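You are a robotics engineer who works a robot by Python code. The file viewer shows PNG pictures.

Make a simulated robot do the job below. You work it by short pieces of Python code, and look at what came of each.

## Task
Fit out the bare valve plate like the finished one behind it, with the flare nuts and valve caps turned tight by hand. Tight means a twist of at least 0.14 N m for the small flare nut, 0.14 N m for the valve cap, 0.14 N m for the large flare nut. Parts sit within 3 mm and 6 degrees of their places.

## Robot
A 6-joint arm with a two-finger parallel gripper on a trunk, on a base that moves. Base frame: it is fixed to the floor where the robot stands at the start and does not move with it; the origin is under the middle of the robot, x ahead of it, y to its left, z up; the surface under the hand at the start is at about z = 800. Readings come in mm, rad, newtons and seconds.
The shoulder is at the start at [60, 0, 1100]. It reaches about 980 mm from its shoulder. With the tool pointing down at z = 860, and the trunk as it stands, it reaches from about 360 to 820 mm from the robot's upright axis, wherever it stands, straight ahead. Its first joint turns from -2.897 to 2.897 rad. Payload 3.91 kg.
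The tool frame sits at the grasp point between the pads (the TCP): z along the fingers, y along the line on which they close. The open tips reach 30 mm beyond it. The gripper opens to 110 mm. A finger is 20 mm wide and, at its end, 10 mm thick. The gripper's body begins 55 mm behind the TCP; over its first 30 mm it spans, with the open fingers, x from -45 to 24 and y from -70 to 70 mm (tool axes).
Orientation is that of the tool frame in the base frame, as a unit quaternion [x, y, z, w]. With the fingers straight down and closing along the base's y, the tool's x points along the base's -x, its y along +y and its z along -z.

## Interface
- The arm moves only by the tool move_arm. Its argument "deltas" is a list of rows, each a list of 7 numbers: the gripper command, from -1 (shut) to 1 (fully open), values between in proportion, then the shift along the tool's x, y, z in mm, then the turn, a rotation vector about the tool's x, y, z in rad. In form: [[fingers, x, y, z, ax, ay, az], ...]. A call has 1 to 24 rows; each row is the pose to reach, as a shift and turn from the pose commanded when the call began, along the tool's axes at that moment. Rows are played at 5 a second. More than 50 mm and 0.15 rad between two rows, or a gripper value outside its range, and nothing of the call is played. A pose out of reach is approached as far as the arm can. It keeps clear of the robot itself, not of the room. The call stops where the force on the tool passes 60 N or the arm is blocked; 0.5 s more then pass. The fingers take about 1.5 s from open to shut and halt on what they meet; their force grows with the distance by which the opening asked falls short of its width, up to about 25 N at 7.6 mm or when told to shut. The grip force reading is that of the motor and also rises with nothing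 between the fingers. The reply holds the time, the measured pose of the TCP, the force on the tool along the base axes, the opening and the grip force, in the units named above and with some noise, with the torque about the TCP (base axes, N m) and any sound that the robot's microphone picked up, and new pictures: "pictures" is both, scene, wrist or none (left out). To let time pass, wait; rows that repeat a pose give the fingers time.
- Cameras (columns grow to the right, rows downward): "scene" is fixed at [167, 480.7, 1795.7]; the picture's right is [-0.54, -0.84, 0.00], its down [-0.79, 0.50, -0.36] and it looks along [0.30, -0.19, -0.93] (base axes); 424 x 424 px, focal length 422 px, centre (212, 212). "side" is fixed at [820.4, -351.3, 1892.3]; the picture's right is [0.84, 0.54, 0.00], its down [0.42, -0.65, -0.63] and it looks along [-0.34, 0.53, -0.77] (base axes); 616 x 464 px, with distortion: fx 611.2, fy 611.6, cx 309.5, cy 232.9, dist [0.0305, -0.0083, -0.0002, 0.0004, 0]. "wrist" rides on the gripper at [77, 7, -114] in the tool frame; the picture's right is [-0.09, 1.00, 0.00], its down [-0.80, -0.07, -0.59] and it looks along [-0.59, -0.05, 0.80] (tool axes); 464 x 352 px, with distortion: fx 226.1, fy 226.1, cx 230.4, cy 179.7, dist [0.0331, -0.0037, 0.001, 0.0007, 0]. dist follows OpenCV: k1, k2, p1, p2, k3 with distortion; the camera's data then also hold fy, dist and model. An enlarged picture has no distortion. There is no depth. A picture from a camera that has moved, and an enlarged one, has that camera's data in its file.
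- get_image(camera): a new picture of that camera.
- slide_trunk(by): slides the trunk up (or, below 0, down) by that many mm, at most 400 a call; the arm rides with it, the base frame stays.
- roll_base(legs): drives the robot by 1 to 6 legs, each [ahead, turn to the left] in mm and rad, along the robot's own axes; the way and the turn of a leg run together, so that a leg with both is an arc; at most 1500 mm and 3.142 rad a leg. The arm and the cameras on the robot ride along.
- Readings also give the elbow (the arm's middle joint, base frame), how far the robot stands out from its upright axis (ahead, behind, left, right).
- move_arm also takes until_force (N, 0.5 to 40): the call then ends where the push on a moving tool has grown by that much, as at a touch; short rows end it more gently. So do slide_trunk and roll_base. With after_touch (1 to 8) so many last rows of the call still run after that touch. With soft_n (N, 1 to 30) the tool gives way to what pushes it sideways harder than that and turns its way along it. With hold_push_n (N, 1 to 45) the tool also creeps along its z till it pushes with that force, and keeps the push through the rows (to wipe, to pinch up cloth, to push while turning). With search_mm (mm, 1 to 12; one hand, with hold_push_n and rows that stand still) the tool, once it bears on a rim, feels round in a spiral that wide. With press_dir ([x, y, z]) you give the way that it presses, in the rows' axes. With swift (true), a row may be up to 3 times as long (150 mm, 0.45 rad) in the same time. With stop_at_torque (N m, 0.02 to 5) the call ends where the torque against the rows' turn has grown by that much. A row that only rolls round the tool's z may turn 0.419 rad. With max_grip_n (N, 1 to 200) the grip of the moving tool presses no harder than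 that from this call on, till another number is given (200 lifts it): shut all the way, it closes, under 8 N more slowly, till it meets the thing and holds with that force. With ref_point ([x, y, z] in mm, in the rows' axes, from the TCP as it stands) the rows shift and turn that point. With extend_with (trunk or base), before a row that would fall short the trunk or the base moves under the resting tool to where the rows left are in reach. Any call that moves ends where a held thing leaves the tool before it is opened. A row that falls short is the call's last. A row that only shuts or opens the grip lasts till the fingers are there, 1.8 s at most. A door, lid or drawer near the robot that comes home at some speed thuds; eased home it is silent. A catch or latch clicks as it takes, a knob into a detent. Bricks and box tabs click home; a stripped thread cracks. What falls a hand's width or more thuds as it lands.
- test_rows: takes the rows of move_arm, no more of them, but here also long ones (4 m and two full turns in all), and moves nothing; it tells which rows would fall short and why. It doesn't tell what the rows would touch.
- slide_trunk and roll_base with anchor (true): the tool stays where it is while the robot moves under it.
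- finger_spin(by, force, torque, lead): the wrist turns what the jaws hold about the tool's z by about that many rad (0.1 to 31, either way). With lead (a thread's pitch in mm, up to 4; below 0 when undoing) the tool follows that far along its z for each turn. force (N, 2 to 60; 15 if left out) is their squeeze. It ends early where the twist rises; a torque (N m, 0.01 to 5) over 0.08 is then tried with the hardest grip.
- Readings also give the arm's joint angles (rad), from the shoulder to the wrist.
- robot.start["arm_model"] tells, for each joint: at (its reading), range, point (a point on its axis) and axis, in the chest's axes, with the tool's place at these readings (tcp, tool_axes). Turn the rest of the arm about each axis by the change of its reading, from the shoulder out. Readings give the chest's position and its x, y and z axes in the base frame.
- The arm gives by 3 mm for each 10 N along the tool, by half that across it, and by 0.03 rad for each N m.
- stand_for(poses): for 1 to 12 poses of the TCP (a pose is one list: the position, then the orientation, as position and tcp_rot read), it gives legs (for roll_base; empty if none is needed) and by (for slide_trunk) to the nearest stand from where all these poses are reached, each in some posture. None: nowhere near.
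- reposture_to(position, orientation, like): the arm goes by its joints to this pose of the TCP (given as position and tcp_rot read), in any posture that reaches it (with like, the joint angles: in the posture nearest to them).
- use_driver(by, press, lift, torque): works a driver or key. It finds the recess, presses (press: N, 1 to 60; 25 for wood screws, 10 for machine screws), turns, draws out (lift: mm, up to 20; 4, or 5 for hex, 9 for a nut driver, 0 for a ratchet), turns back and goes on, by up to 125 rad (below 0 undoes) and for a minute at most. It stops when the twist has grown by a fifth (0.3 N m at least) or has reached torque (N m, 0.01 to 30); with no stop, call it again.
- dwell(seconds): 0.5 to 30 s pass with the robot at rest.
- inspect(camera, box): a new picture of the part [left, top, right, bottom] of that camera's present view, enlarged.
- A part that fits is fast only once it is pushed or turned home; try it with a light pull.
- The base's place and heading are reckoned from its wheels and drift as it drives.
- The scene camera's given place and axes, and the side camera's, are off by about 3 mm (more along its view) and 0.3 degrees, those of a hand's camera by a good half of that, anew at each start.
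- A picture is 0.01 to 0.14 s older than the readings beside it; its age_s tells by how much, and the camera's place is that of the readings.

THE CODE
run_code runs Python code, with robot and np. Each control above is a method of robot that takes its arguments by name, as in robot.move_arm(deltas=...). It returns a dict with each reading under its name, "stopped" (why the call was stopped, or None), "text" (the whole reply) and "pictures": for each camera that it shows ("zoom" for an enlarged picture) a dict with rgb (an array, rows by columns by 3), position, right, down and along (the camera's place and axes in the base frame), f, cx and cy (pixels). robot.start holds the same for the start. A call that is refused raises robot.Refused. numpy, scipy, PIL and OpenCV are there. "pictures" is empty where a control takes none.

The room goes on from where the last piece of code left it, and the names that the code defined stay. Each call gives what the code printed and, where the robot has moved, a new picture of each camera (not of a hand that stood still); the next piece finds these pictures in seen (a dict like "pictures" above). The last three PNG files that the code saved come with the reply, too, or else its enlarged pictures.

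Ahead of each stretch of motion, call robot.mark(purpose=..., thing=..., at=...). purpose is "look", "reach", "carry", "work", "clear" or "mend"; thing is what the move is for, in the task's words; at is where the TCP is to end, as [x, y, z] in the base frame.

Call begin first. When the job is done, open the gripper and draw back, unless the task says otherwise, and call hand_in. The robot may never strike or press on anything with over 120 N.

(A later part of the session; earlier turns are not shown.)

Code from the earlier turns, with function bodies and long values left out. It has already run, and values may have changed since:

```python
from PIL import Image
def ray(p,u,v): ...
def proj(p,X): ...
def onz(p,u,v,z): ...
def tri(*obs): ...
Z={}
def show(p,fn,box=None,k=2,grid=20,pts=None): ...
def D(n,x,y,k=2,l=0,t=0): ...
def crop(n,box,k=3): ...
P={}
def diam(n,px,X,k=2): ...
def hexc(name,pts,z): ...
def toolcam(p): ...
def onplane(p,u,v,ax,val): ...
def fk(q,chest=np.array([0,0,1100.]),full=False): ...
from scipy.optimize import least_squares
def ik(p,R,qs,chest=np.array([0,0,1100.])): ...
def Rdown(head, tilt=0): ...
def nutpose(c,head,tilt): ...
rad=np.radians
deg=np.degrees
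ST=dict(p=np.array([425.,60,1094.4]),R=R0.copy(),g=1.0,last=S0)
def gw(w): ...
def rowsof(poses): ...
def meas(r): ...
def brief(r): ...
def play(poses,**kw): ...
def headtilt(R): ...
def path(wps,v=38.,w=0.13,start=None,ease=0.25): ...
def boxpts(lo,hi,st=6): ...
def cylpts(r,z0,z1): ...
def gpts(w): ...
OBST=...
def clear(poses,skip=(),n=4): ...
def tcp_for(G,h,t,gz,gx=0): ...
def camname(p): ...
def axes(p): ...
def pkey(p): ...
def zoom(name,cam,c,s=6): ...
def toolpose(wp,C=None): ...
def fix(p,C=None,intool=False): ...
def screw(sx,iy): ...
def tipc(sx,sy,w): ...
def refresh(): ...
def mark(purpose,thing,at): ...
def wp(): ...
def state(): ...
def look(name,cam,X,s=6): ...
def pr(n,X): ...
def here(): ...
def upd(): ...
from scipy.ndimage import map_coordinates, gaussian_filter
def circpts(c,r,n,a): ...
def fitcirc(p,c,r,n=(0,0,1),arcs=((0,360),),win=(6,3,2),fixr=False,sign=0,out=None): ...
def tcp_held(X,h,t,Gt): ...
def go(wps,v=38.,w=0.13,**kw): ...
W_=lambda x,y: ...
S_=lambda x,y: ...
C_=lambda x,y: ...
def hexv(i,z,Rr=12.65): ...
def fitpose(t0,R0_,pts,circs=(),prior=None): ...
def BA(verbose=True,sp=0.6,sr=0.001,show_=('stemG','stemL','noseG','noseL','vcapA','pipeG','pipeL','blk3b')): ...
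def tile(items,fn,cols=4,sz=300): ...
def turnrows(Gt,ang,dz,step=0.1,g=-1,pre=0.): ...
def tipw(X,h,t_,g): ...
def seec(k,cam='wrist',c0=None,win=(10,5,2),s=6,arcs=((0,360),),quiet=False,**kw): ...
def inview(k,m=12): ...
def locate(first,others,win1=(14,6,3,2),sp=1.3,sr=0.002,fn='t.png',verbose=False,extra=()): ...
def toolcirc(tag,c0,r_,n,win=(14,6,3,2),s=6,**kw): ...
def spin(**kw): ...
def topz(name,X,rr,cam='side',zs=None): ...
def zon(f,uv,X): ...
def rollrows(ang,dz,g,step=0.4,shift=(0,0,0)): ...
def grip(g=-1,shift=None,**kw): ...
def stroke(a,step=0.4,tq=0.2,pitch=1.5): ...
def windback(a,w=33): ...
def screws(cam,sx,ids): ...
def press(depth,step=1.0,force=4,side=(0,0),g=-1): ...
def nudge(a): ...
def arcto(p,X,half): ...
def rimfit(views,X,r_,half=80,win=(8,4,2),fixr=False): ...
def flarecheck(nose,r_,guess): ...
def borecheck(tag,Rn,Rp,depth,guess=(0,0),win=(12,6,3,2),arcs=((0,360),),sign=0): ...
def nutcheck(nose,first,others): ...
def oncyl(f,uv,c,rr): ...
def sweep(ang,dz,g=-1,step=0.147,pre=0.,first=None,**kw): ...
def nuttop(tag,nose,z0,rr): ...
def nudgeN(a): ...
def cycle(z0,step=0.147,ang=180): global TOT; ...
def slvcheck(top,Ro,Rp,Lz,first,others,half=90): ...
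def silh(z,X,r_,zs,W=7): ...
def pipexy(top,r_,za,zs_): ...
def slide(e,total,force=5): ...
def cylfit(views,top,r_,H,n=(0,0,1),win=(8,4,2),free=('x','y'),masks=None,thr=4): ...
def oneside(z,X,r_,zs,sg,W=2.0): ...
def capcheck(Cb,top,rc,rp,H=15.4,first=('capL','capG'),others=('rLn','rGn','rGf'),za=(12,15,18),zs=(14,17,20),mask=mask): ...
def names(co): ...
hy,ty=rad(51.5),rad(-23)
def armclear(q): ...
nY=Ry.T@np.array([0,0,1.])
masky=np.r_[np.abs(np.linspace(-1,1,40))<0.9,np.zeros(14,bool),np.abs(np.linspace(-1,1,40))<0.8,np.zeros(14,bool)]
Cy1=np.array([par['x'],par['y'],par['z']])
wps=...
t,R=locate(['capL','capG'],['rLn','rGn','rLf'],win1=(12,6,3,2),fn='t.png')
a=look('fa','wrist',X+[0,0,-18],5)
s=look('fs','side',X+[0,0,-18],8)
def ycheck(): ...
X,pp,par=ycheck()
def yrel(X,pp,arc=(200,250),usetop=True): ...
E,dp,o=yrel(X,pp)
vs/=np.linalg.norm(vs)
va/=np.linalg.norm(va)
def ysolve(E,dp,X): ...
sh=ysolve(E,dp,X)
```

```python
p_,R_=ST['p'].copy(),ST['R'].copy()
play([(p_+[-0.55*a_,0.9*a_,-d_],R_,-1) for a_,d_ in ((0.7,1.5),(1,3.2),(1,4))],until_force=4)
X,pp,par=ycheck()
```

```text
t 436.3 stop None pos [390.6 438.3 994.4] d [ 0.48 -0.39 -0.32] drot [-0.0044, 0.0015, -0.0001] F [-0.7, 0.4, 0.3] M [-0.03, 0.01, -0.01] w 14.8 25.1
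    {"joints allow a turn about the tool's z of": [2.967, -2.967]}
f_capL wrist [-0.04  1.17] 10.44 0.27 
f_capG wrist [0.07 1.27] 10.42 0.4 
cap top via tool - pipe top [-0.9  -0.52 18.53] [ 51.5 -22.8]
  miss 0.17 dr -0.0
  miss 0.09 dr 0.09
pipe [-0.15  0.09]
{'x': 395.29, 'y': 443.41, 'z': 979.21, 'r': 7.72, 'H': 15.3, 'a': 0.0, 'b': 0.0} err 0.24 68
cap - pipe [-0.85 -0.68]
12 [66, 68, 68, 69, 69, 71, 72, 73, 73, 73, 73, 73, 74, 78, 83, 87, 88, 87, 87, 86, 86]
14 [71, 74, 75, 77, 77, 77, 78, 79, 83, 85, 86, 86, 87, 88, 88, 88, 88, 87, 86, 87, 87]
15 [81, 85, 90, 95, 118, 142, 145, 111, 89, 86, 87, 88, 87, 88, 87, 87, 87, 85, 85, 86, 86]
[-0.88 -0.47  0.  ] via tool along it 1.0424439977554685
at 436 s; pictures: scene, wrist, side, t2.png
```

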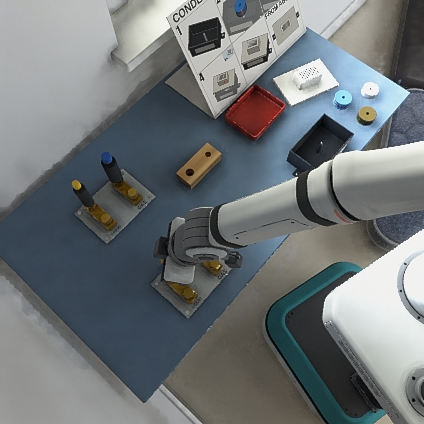

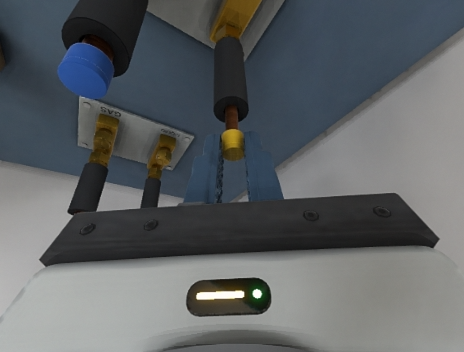

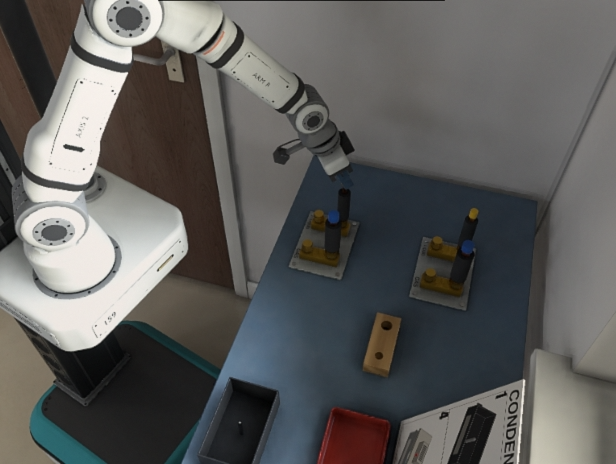

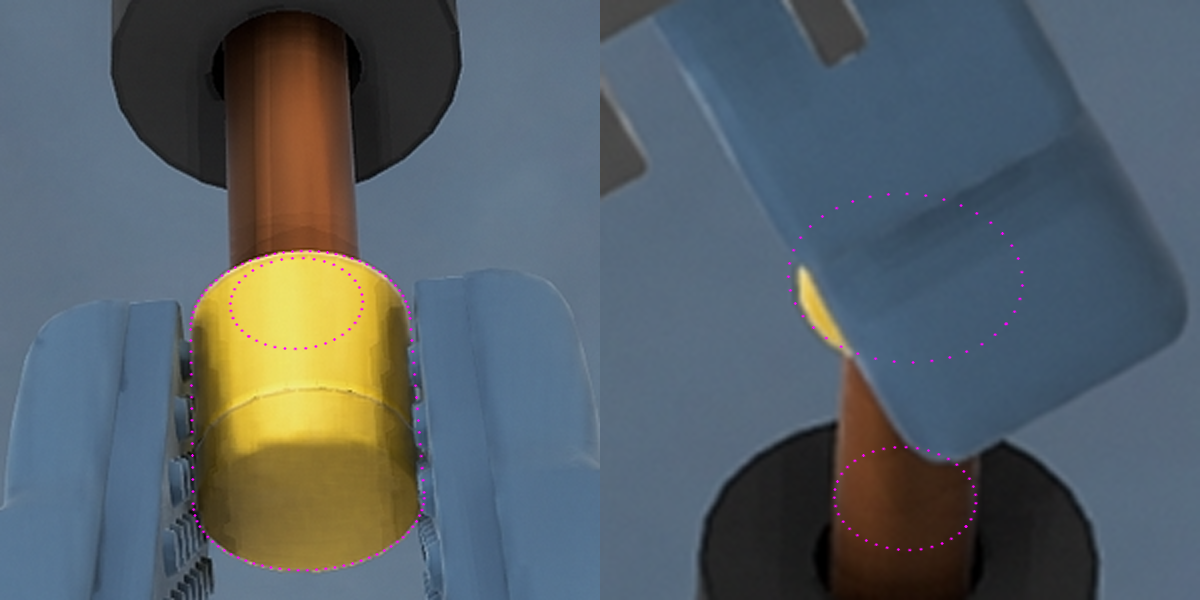

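```python
mark('work','yellow end cap',ST['p']+[0.35,0.1,-14.5])
r,went=press(17.5,step=1.0,force=7,side=(0.35,0.1))
t,R=locate(['f_capL','f_capG'],['f_rLn','f_rGn'],win1=(10,5,3,2),fn=None)
X=t+R@Cy1; print('cap top via tool - pipe top',X-P['topL'])
a=look('fa','wrist',X+[0,0,-14],4); s=look('fs','side',X+[0,0,-18],8)
par,ol=cylfit([fix(a,intool=True)],Cy1,7.72,15.3,n=nY,free=('x','y','z'),masks=[masky],win=(8,4,2))
Image.fromarray(np.hstack([show(a,None,[82,26,382,326],2,0,pts=ol[0]),show(s,None,[158,82,458,382],2,0)])).save('t2.png')
```

```text
t 440.1 stop None pos [391.1 438.6 980.3] d [ 0.63 -0.19  3.08] drot [0.0002, 0.0011, 0.0013] F [-0.1, 0.0, 5.5] M [0.06, -0.01, 0.0] w 14.8 25.2
    {"joints allow a turn about the tool's z of": [2.967, -3.142]}
  went down 14.1
f_capL wrist [2.24 2.34] 10.49 0.35 
f_capG wrist [3.09 1.88] 10.2 0.98 REJECTED
f_rGn failed
cap top via tool - pipe top [-0.18 -0.28  3.44]
{'x': -0.67, 'y': -0.04, 'z': 18.93, 'r': 7.72, 'H': 15.3, 'a': 0.0, 'b': 0.0} err 0.16 68
at 440 s; pictures: scene, wrist, side, t2.png
```

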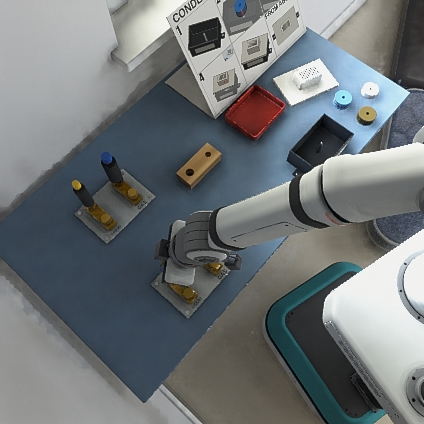

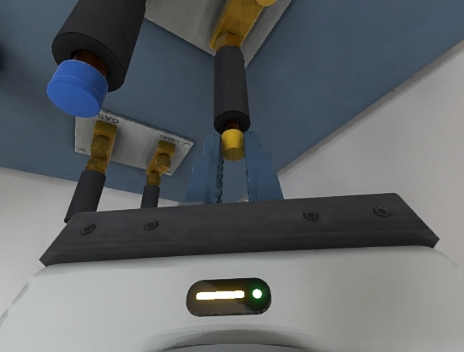

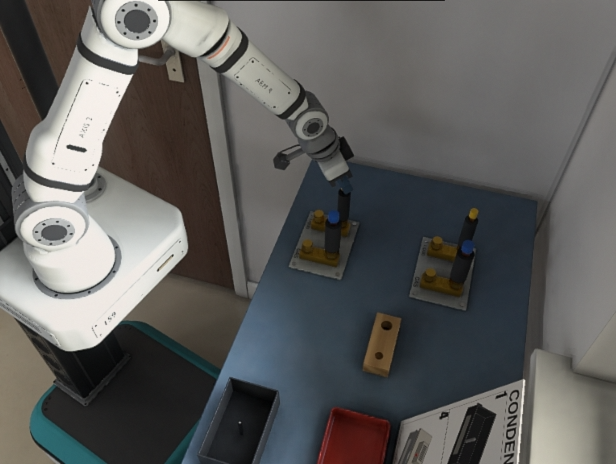

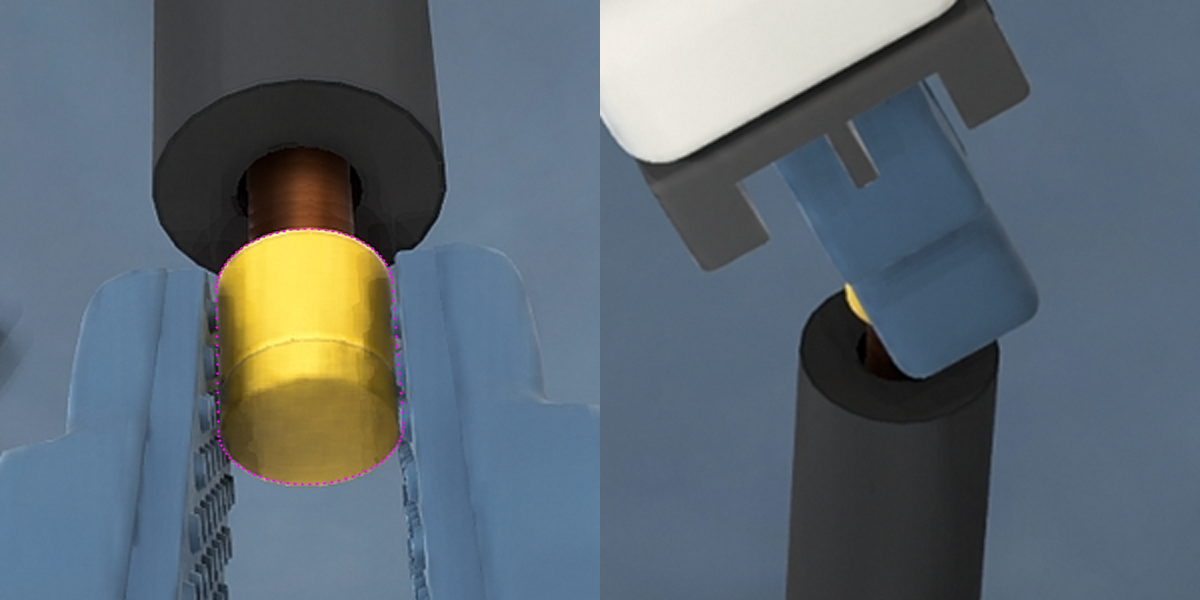

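```python
p_,R_=ST['p'].copy(),ST['R'].copy()
r=play([(p_+[0,0,-d_],R_,-1) for d_ in (1.2,2.4,3.5,3.5)]); print(r['text'])
```

```text
t 441.1 stop None pos [390.7 438.4 980.2] d [ 0.23 -0.39  6.48] drot [0.0057, -0.005, -0.0008] F [-0.8, 0.5, 14.8] M [0.04, -0.03, 0.02] w 14.8 25.1
    {"joints allow a turn about the tool's z of": [2.967, -3.142], 'heard': 'snap'}
time_s: 441.1
position: [390.7, 438.4, 980.2]
tcp_rot: [-0.425, 0.882, 0.088, 0.183]
wrist_force: [-0.8, 0.5, 14.8]
ft_torque: [0.04, -0.03, 0.02]
grip_width: 14.8
grip_force: 25.1
joint angles: [-0.93, 0.468, 0.0, 2.023, -0.051, 0.244, 0.077]
elbow: [186.7, 171.3, 1440.9]
joints allow a turn about the tool's z of: [2.967, -3.142]
trunk travel left (down, up): [-525.0, 85.0]
robot x, y, heading: [-0.7, -1.9, 0.0]
stands out: [434.0, 260.0, 474.0, 263.0]
chest position: [-0.3, -0.6, 1100.1]
chest axes: [[1.0, 0.0, 0.0006], [0.0, 1.0, 0.0006], [-0.0006, -0.0006, 1.0]]
heard: snap
at 441 s; pictures: scene, wrist, side
```

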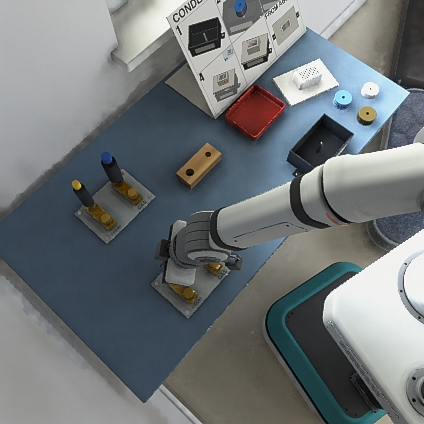

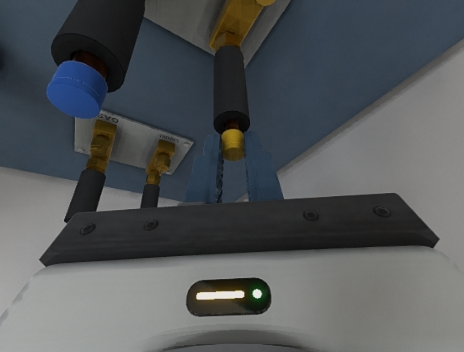

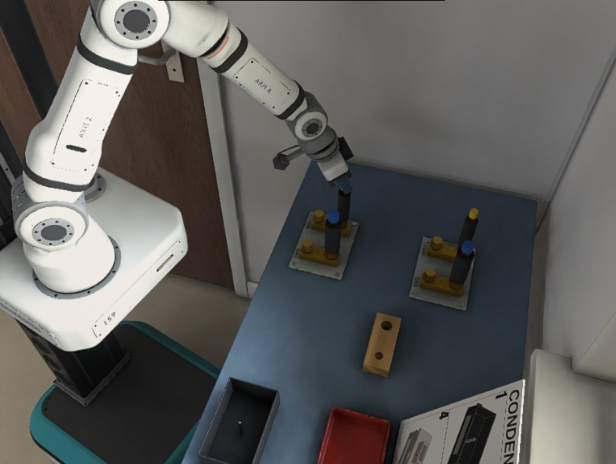

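```python
mark('clear','yellow end cap',ST['p']+[0,0,34])
p_,R_=ST['p'].copy(),ST['R'].copy()
r=play([(p_+[0,0,2.5],R_,-1),(p_+[0,0,4.3],R_,-1),(p_+[0,0,4.3],R_,-1),(p_+[0,0,4.3],R_,gw(32))]); print(r['text'])
OBST['pipeL2']=(np.array([396.2,444.1,964.5]),7.8); OBST.pop('yellow',None)
p0=ST['p'].copy(); Bc=np.array([421.0,358.05,963.9])
wps=[(p0+[0,0,24],hy,ty,gw(32)),(p0+[5,-14,38],hy-rad(1),rad(-19),gw(28)),(np.array([417,370,1012]),rad(46),rad(-3),gw(4)),(Bc+[-0.6,0.5,30+5-1],rad(45),0,gw(2))]
ps=path(wps); q=np.array(ST['last']['joint angles'])
for p,R_,g in ps:
    q,e=ik(p,R_,q); print(np.round(p,1),round((g+1)*55),np.round(q,2).tolist(),clear([(p,R_,g)],n=3))
print(robot.test_rows(deltas=rowsof(ps))['text'])
```

```text
t 442.3 stop None pos [390.  438.8 978.7] d [-0.47  0.01  0.68] drot [0.003, 0.0007, -0.0012] F [0.8, 0.8, 0.2] M [0.0, 0.01, 0.0] w 31.5 0.0
    {'mean force': [-0.3, 0.02, 2.24], "joints allow a turn about the tool's z of": [2.967, -3.142]}
time_s: 442.3
position: [390.0, 438.8, 978.7]
tcp_rot: [-0.425, 0.883, 0.088, 0.18]
wrist_force: [0.8, 0.8, 0.2]
mean force: [-0.3, 0.02, 2.24]
ft_torque: [0.0, 0.01, 0.0]
grip_width: 31.5
grip_force: 0.0
joint angles: [-0.93, 0.471, 0.0, 2.023, -0.051, 0.248, 0.077]
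elbow: [189.6, 170.7, 1437.2]
joints allow a turn about the tool's z of: [2.967, -3.142]
trunk travel left (down, up): [-525.0, 85.0]
robot x, y, heading: [-0.7, -1.9, 0.0]
stands out: [434.0, 260.0, 474.0, 263.0]
chest position: [0.3, 0.5, 1100.0]
chest axes: [[1.0, 0.0, 0.0], [0.0, 1.0, 0.0], [0.0, 0.0, 1.0]]
[390.5 438.8 988.5] 32 [-0.93, 0.45, 0.0, 2.02, -0.04, 0.27, 0.07] [('fing:pipeL2', 7.0), ('fing:slvL2', 19.6), ('fing:pipeG2', 48.2)]
[ 391.5  435.9 1008.6] 31 [-0.92, 0.42, 0.0, 2.0, -0.03, 0.34, 0.06] [('fing:pipeL2', 14.9), ('fing:slvL2', 39.6), ('fing:pipeG2', 54.5)]
[ 398.8  416.3 1015.9] 25 [-0.89, 0.41, 0.0, 1.96, -0.01, 0.48, 0.03] [('fing:pipeL2', 22.8), ('fing:pipeG2', 38.0), ('fing:slvL2', 47.4)]
[ 406.6  397.3 1015.2] 15 [-0.85, 0.42, 0.0, 1.93, -0.0, 0.6, 0.01] [('fing:pipeG2', 23.6), ('fing:pipeL2', 28.6), ('fing:slvG2', 48.0)]
[ 414.2  378.  1013.3] 6 [-0.82, 0.44, 0.0, 1.89, -0.0, 0.72, 0.0] [('fing:pipeG2', 17.8), ('fing:slvG2', 46.0), ('fing:pipeL2', 47.3)]
[ 418.8  364.1 1006.6] 3 [-0.79, 0.47, 0.0, 1.87, 0.0, 0.78, -0.0] [('fing:pipeG2', 11.7), ('fing:slvG2', 39.9), ('fing:pipeL2', 61.4)]
[420.4 358.6 997.9] 2 [-0.78, 0.48, 0.0, 1.87, 0.0, 0.79, -0.0] [('fing:pipeG2', 3.2), ('fing:slvG2', 31.4), ('fing:pipeL2', 66.8)]
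every row is in reach
at 442 s; pictures: scene, wrist, side
```

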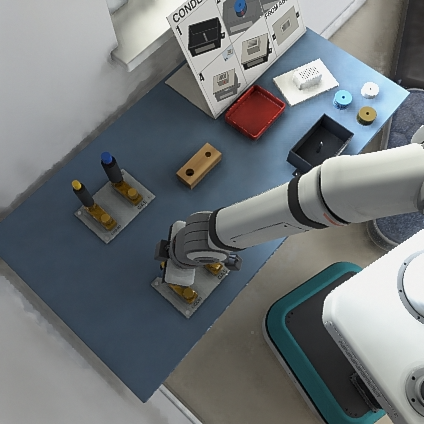

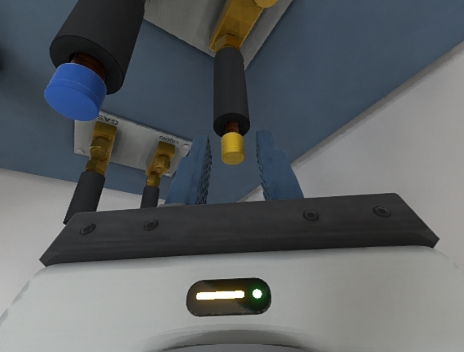

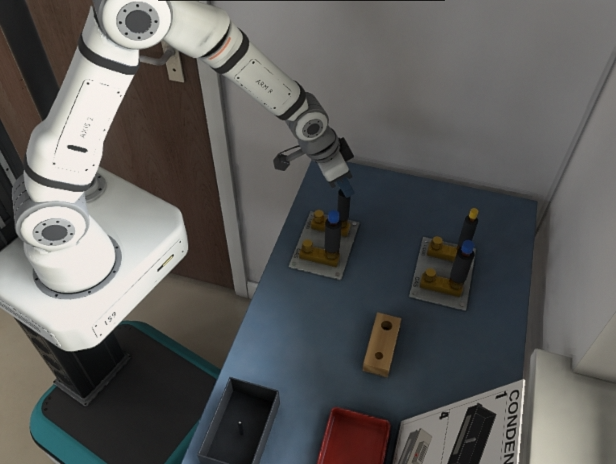

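```python
mark('mend','blue end cap',Bc+[0,0,29.5])
go(wps,v=26)
t,R=locate(['capL','capG'],['rLn','rGn','rGf'],win1=(10,5,3,2),fn=None)
e=(t+R@np.array([0,0,29.5])-Bc); print('tips - cap top',e)
if np.hypot(*e[:2])<3 and 1<e[2]<9:
    r,went=press(e[2]+7.5,step=1.3,force=14,side=(-e[0],-e[1]),g=ST['g']); print(r['text'])
a=look('fa','wrist',Bc,4); s=look('fs','side',Bc,6)
Image.fromarray(np.hstack([show(a,None,[82,26,382,326],2,0),show(s,None,[158,82,458,382],2,0)])).save('t2.png')
```

```text
t 444.1 stop None pos [420.6 359.1 998.6] d [0.2  0.55 0.7 ] drot [-0.0, 0.0, 0.005] F [-0.4, 0.3, -0.8] M [0.04, -0.03, 0.07] w 0.1 19.5
    {"joints allow a turn about the tool's z of": [2.967, -2.967]}
capL wrist [0.1  0.32] 10.34 0.26 
capG wrist [0.16 0.34] 10.47 0.39 
tips - cap top [-0.45 -0.68  6.49]
t 446.6 stop stopped in row 10: the force on the tool changed by as much as was asked; the commanded pose now lies on the row's line, as far along as the tool got pos [421.6 359.5 994.8] d [0. 0. 0.] drot [0.0, 0.0, 0.0] F [0.2, -0.1, 2.8] M [0.01, 0.05, -0.01] w 0.1 19.9
    {"joints allow a turn about the tool's z of": [2.967, -2.967], 'heard': 'snap', 'stopped in row 10': "the force on the tool changed by as much as was asked; the commanded pose now lies on the row's line, as far along as the tool got"}
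  went down 3.8
time_s: 446.6
position: [421.6, 359.5, 994.8]
tcp_rot: [-0.385, 0.923, 0.0, 0.001]
wrist_force: [0.2, -0.1, 2.8]
ft_torque: [0.01, 0.05, -0.01]
grip_width: 0.1
grip_force: 19.9
joint angles: [-0.784, 0.489, 0.0, 1.869, -0.003, 0.784, -0.003]
elbow: [215.9, 154.2, 1435.8]
joints allow a turn about the tool's z of: [2.967, -2.967]
trunk travel left (down, up): [-525.0, 85.0]
robot x, y, heading: [-0.7, -1.9, 0.0]
stands out: [480.0, 260.0, 419.0, 263.0]
chest position: [0.3, 0.5, 1100.0]
chest axes: [[1.0, 0.0, 0.0], [0.0, 1.0, 0.0], [0.0, 0.0, 1.0]]
heard: snap
stopped in row 10: the force on the tool changed by as much as was asked; the commanded pose now lies on the row's line, as far along as the tool got
at 447 s; pictures: scene, wrist, side, t2.png
```

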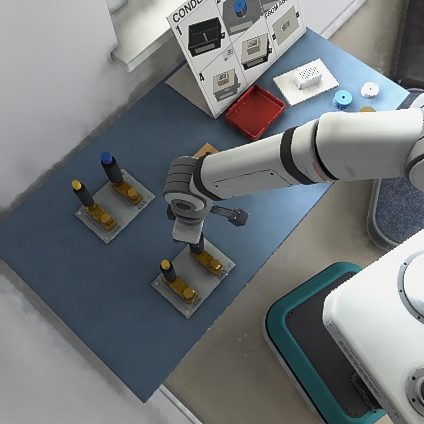

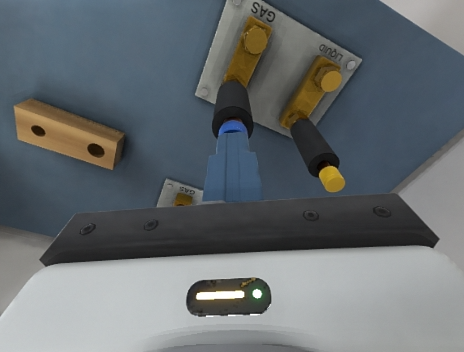

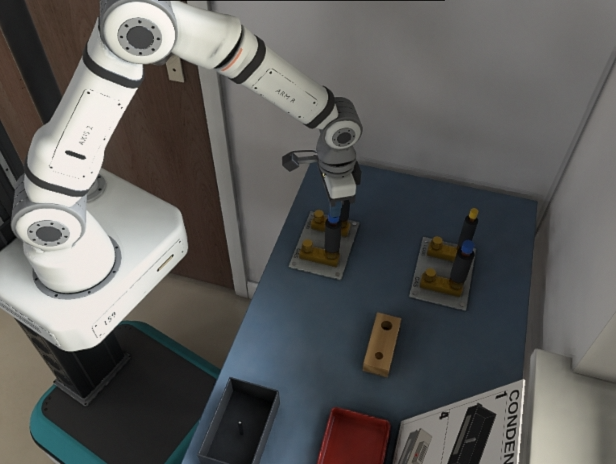

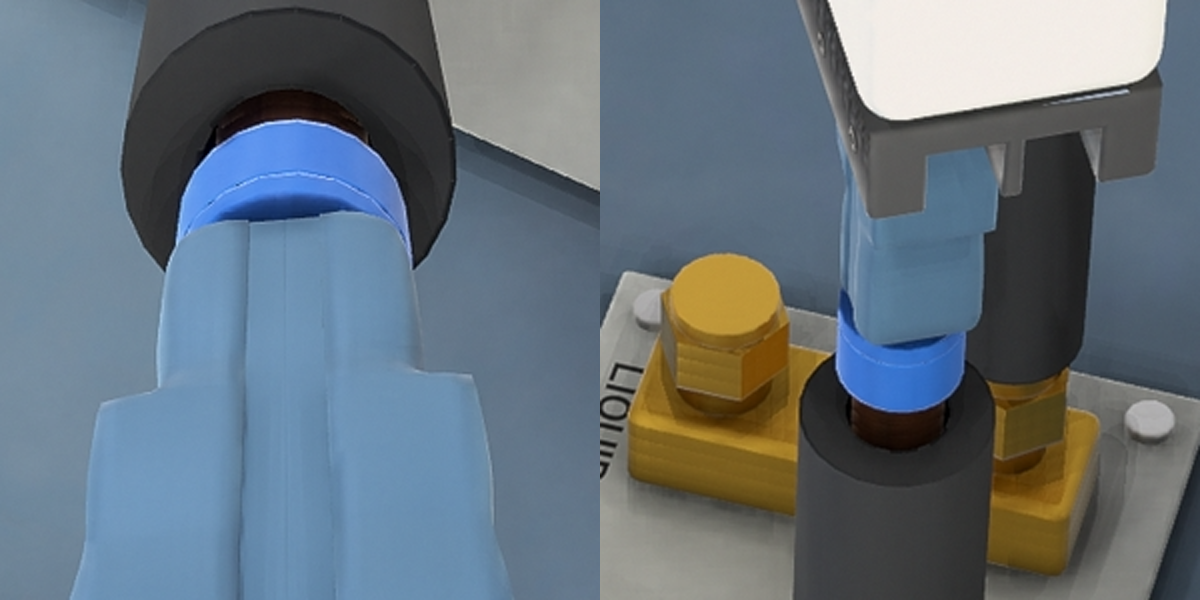

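```python
p0=ST['p'].copy(); h0=headtilt(ST['R'])[0]
wps=[(p0+[0,0,22],h0,0,gw(4)),(p0+[-6,-30,62],h0-rad(3),0,gw(40)),(np.array([400,215,1085]),rad(32),0,1)]
ps=path(wps); print(len(ps),clear(ps,n=4))
mark('clear','valve plate',[400,215,1085])
r=go(wps); print(r['text'])
ims=[]
for cam in ('side','scene'):
    row=[]
    for k_,c_ in (('bare',np.array([385,395,885.])),('fin',np.array([385+258.7,395+74.9,885.]))):
        z=look('_e'+k_+cam,cam,c_,4); im=Image.fromarray(z['rgb']); row.append(np.array(im.resize((600,int(600*im.height/im.width)))))
    ims.append(np.hstack(row))
Image.fromarray(ims[0]).save('t.png'); Image.fromarray(ims[1]).save('t2.png')
```

```text
8 [('fing:pipeG2', 10.5), ('fing:slvG2', 38.7), ('fing:pipeL2', 66.8), ('fing:slvL2', 71.1)]
t 448.7 stop None pos [ 400.   213.7 1083.4] d [ 0.  -1.3 -1.6] drot [0.0049, -0.0027, 0.0008] F [0.5, -0.8, 0.5] M [-0.01, -0.01, -0.01] w 110.1 0.1
    {"joints allow a turn about the tool's z of": [2.967, -2.967]}
time_s: 448.7
position: [400.0, 213.7, 1083.4]
tcp_rot: [-0.276, 0.961, 0.002, 0.002]
wrist_force: [0.5, -0.8, 0.5]
ft_torque: [-0.01, -0.01, -0.01]
grip_width: 110.1
grip_force: 0.1
joint angles: [-0.56, 0.129, 0.0, 2.119, 0.005, 0.89, 0.0]
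elbow: [136.0, 46.8, 1493.7]
joints allow a turn about the tool's z of: [2.967, -2.967]
trunk travel left (down, up): [-525.0, 85.0]
robot x, y, heading: [-0.7, -1.9, 0.0]
stands out: [459.0, 260.0, 280.0, 263.0]
chest position: [0.5, 0.7, 1100.0]
chest axes: [[1.0, 0.0, -0.0002], [0.0, 1.0, -0.0002], [0.0002, 0.0002, 1.0]]
at 449 s; pictures: scene, wrist, side, t.png, t2.png
```

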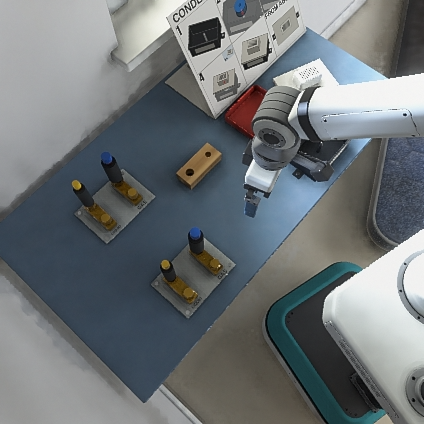

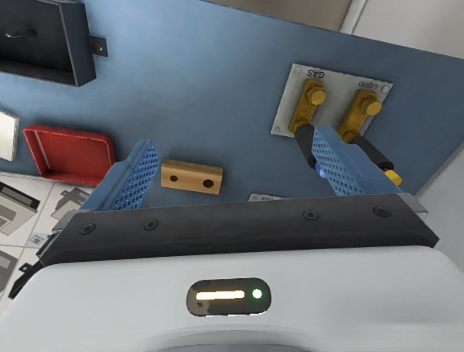

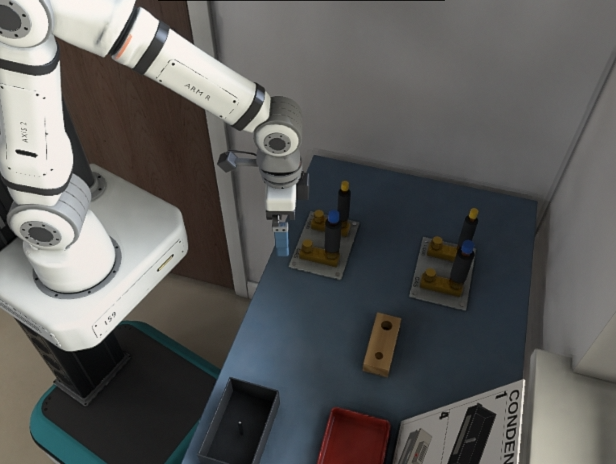

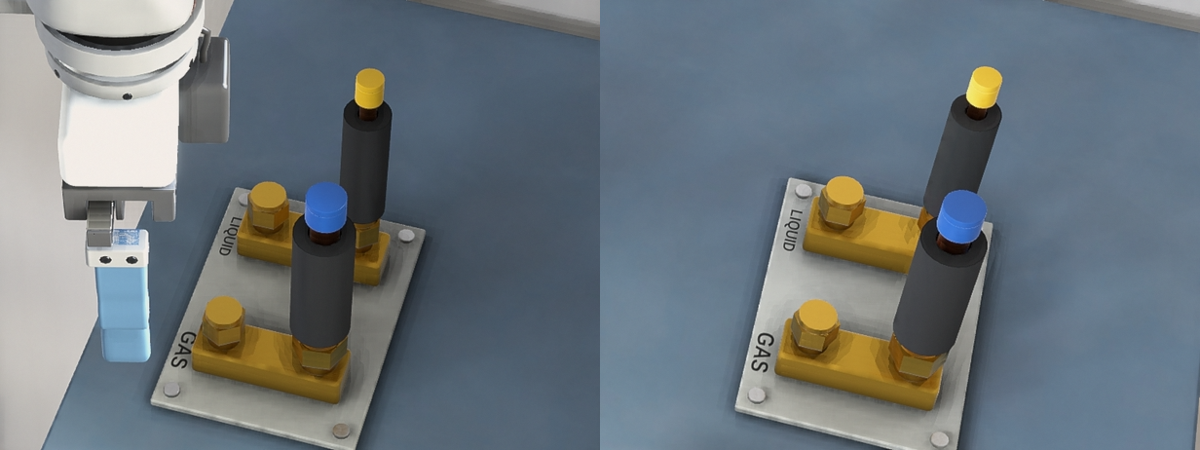

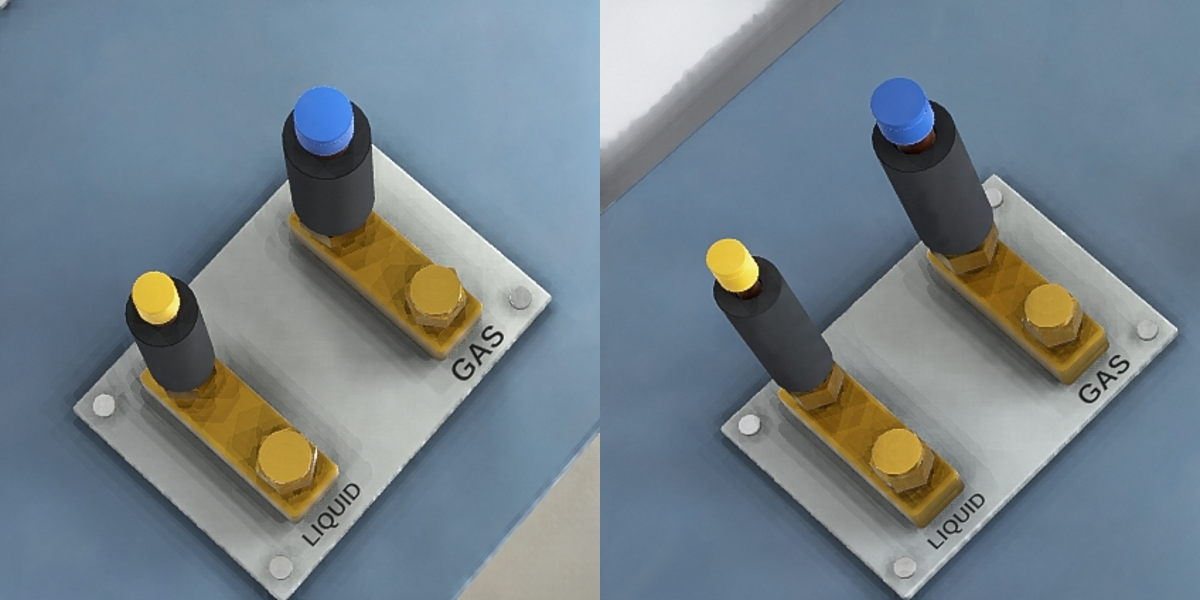

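```python
off=np.array([258.7,74.9,-0.4])
def place(name,X,r_,H=None):
    zs=[look('_m'+name+c,c,X,6) for c in ('side','scene')]; fs=[fix(z) for z in zs]
    if H: 
        par,_=cylfit(fs,X,r_,H,free=('x','y','z'),win=(6,3,2)); return np.array([par['x'],par['y'],par['z']])
    obs=[]
    for f_ in fs:
        c_,rr,e_=fitcirc(f_,X,r_,win=(5,3,2),fixr=True); obs.append((f_,*proj(f_,c_)))
    return tri(*obs)[0]
for nm,X_,r_,H_ in (('blue end cap',np.array([421,358,964.3]),10.92,15.4),('yellow end cap',np.array([396.2,444.1,964.5]),7.72,15.3),('gas valve cap',P['capG'],10.45,None),('liquid valve cap',P['capL'],10.45,None),('thick sleeve',np.array([421.1,357.9,936.5]),16.9,None),('thin sleeve',np.array([396.3,444.1,937.3]),13.5,None)):
    A_=place(nm,X_,r_,H_); B_=place('f'+nm,X_+off,r_,H_); print(nm,np.round(A_,1),'minus model',np.round(A_+off-B_,1))
s0=robot.start['pictures']; n0=robot.get_image(camera='side')['pictures']['side']
Image.fromarray(np.hstack([s0['side']['rgb'],n0['rgb']])).save('t.png')
Image.fromarray(np.hstack([s0['scene']['rgb'],robot.get_image(camera='scene')['pictures']['scene']['rgb']])).resize((1272,636)).save('t2.png')
z=look('_bin','side',np.array([500,0,820.]),2); Image.fromarray(z['rgb']).save('t3.png')
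```

```text
{'x': 420.85, 'y': 358.15, 'z': 964.25, 'r': 10.92, 'H': 15.4, 'a': 0.0, 'b': 0.0} err 0.21 216
{'x': 679.99, 'y': 432.67, 'z': 964.39, 'r': 10.92, 'H': 15.4, 'a': 0.0, 'b': 0.0} err 0.26 216
blue end cap [420.9 358.1 964.3] minus model [-0.4  0.4 -0.5]
{'x': 396.27, 'y': 444.13, 'z': 964.39, 'r': 7.72, 'H': 15.3, 'a': 0.0, 'b': 0.0} err 0.27 216
{'x': 655.07, 'y': 518.92, 'z': 964.64, 'r': 7.72, 'H': 15.3, 'a': 0.0, 'b': 0.0} err 0.18 216
yellow end cap [396.3 444.1 964.4] minus model [-0.1  0.1 -0.6]
gas valve cap [367.5 342.3 850.7] minus model [-0.3 -0.  -0.3]
liquid valve cap [342.5 428.7 850.7] minus model [-0.3  0.1 -0.5]
thick sleeve [420.9 357.7 936.7] minus model [-0.4 -0.1 -0.6]
thin sleeve [396.2 444.1 936.8] minus model [-0.3 -0.  -0.5]
at 449 s; pictures: t.png, t2.png, t3.png
```

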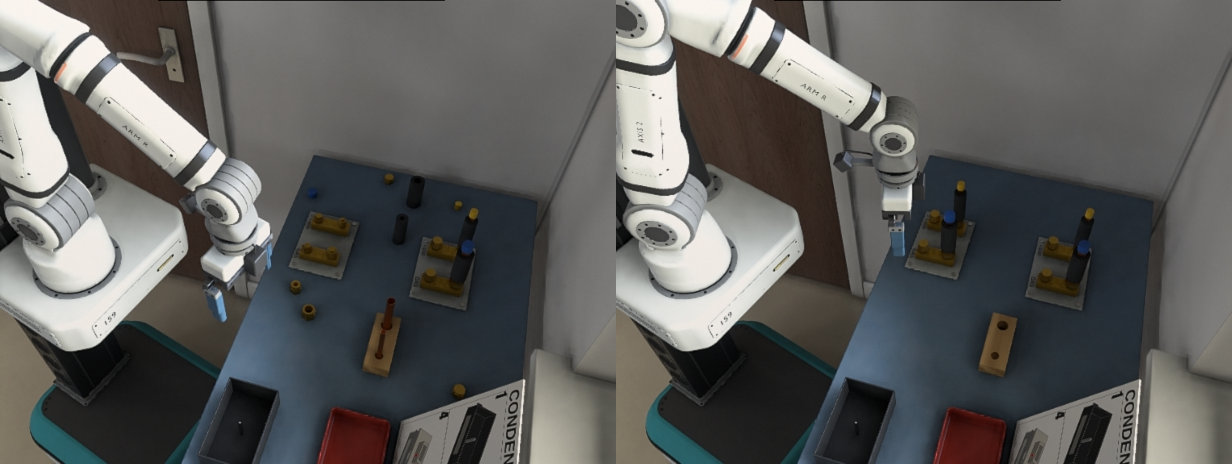

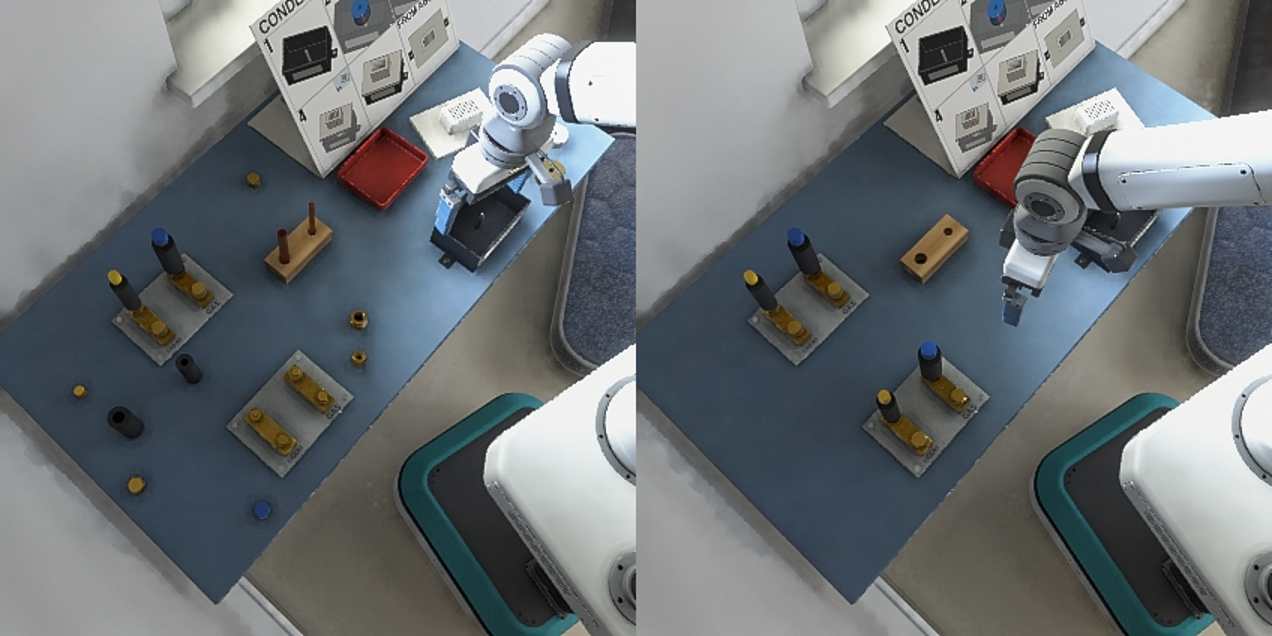

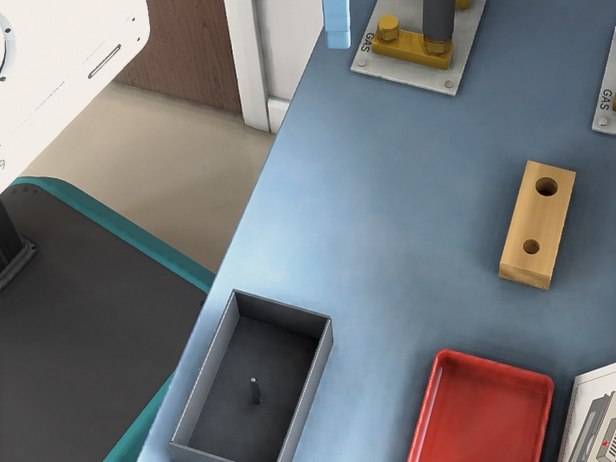

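Request:
hand_in()

```text
Handed in.
```

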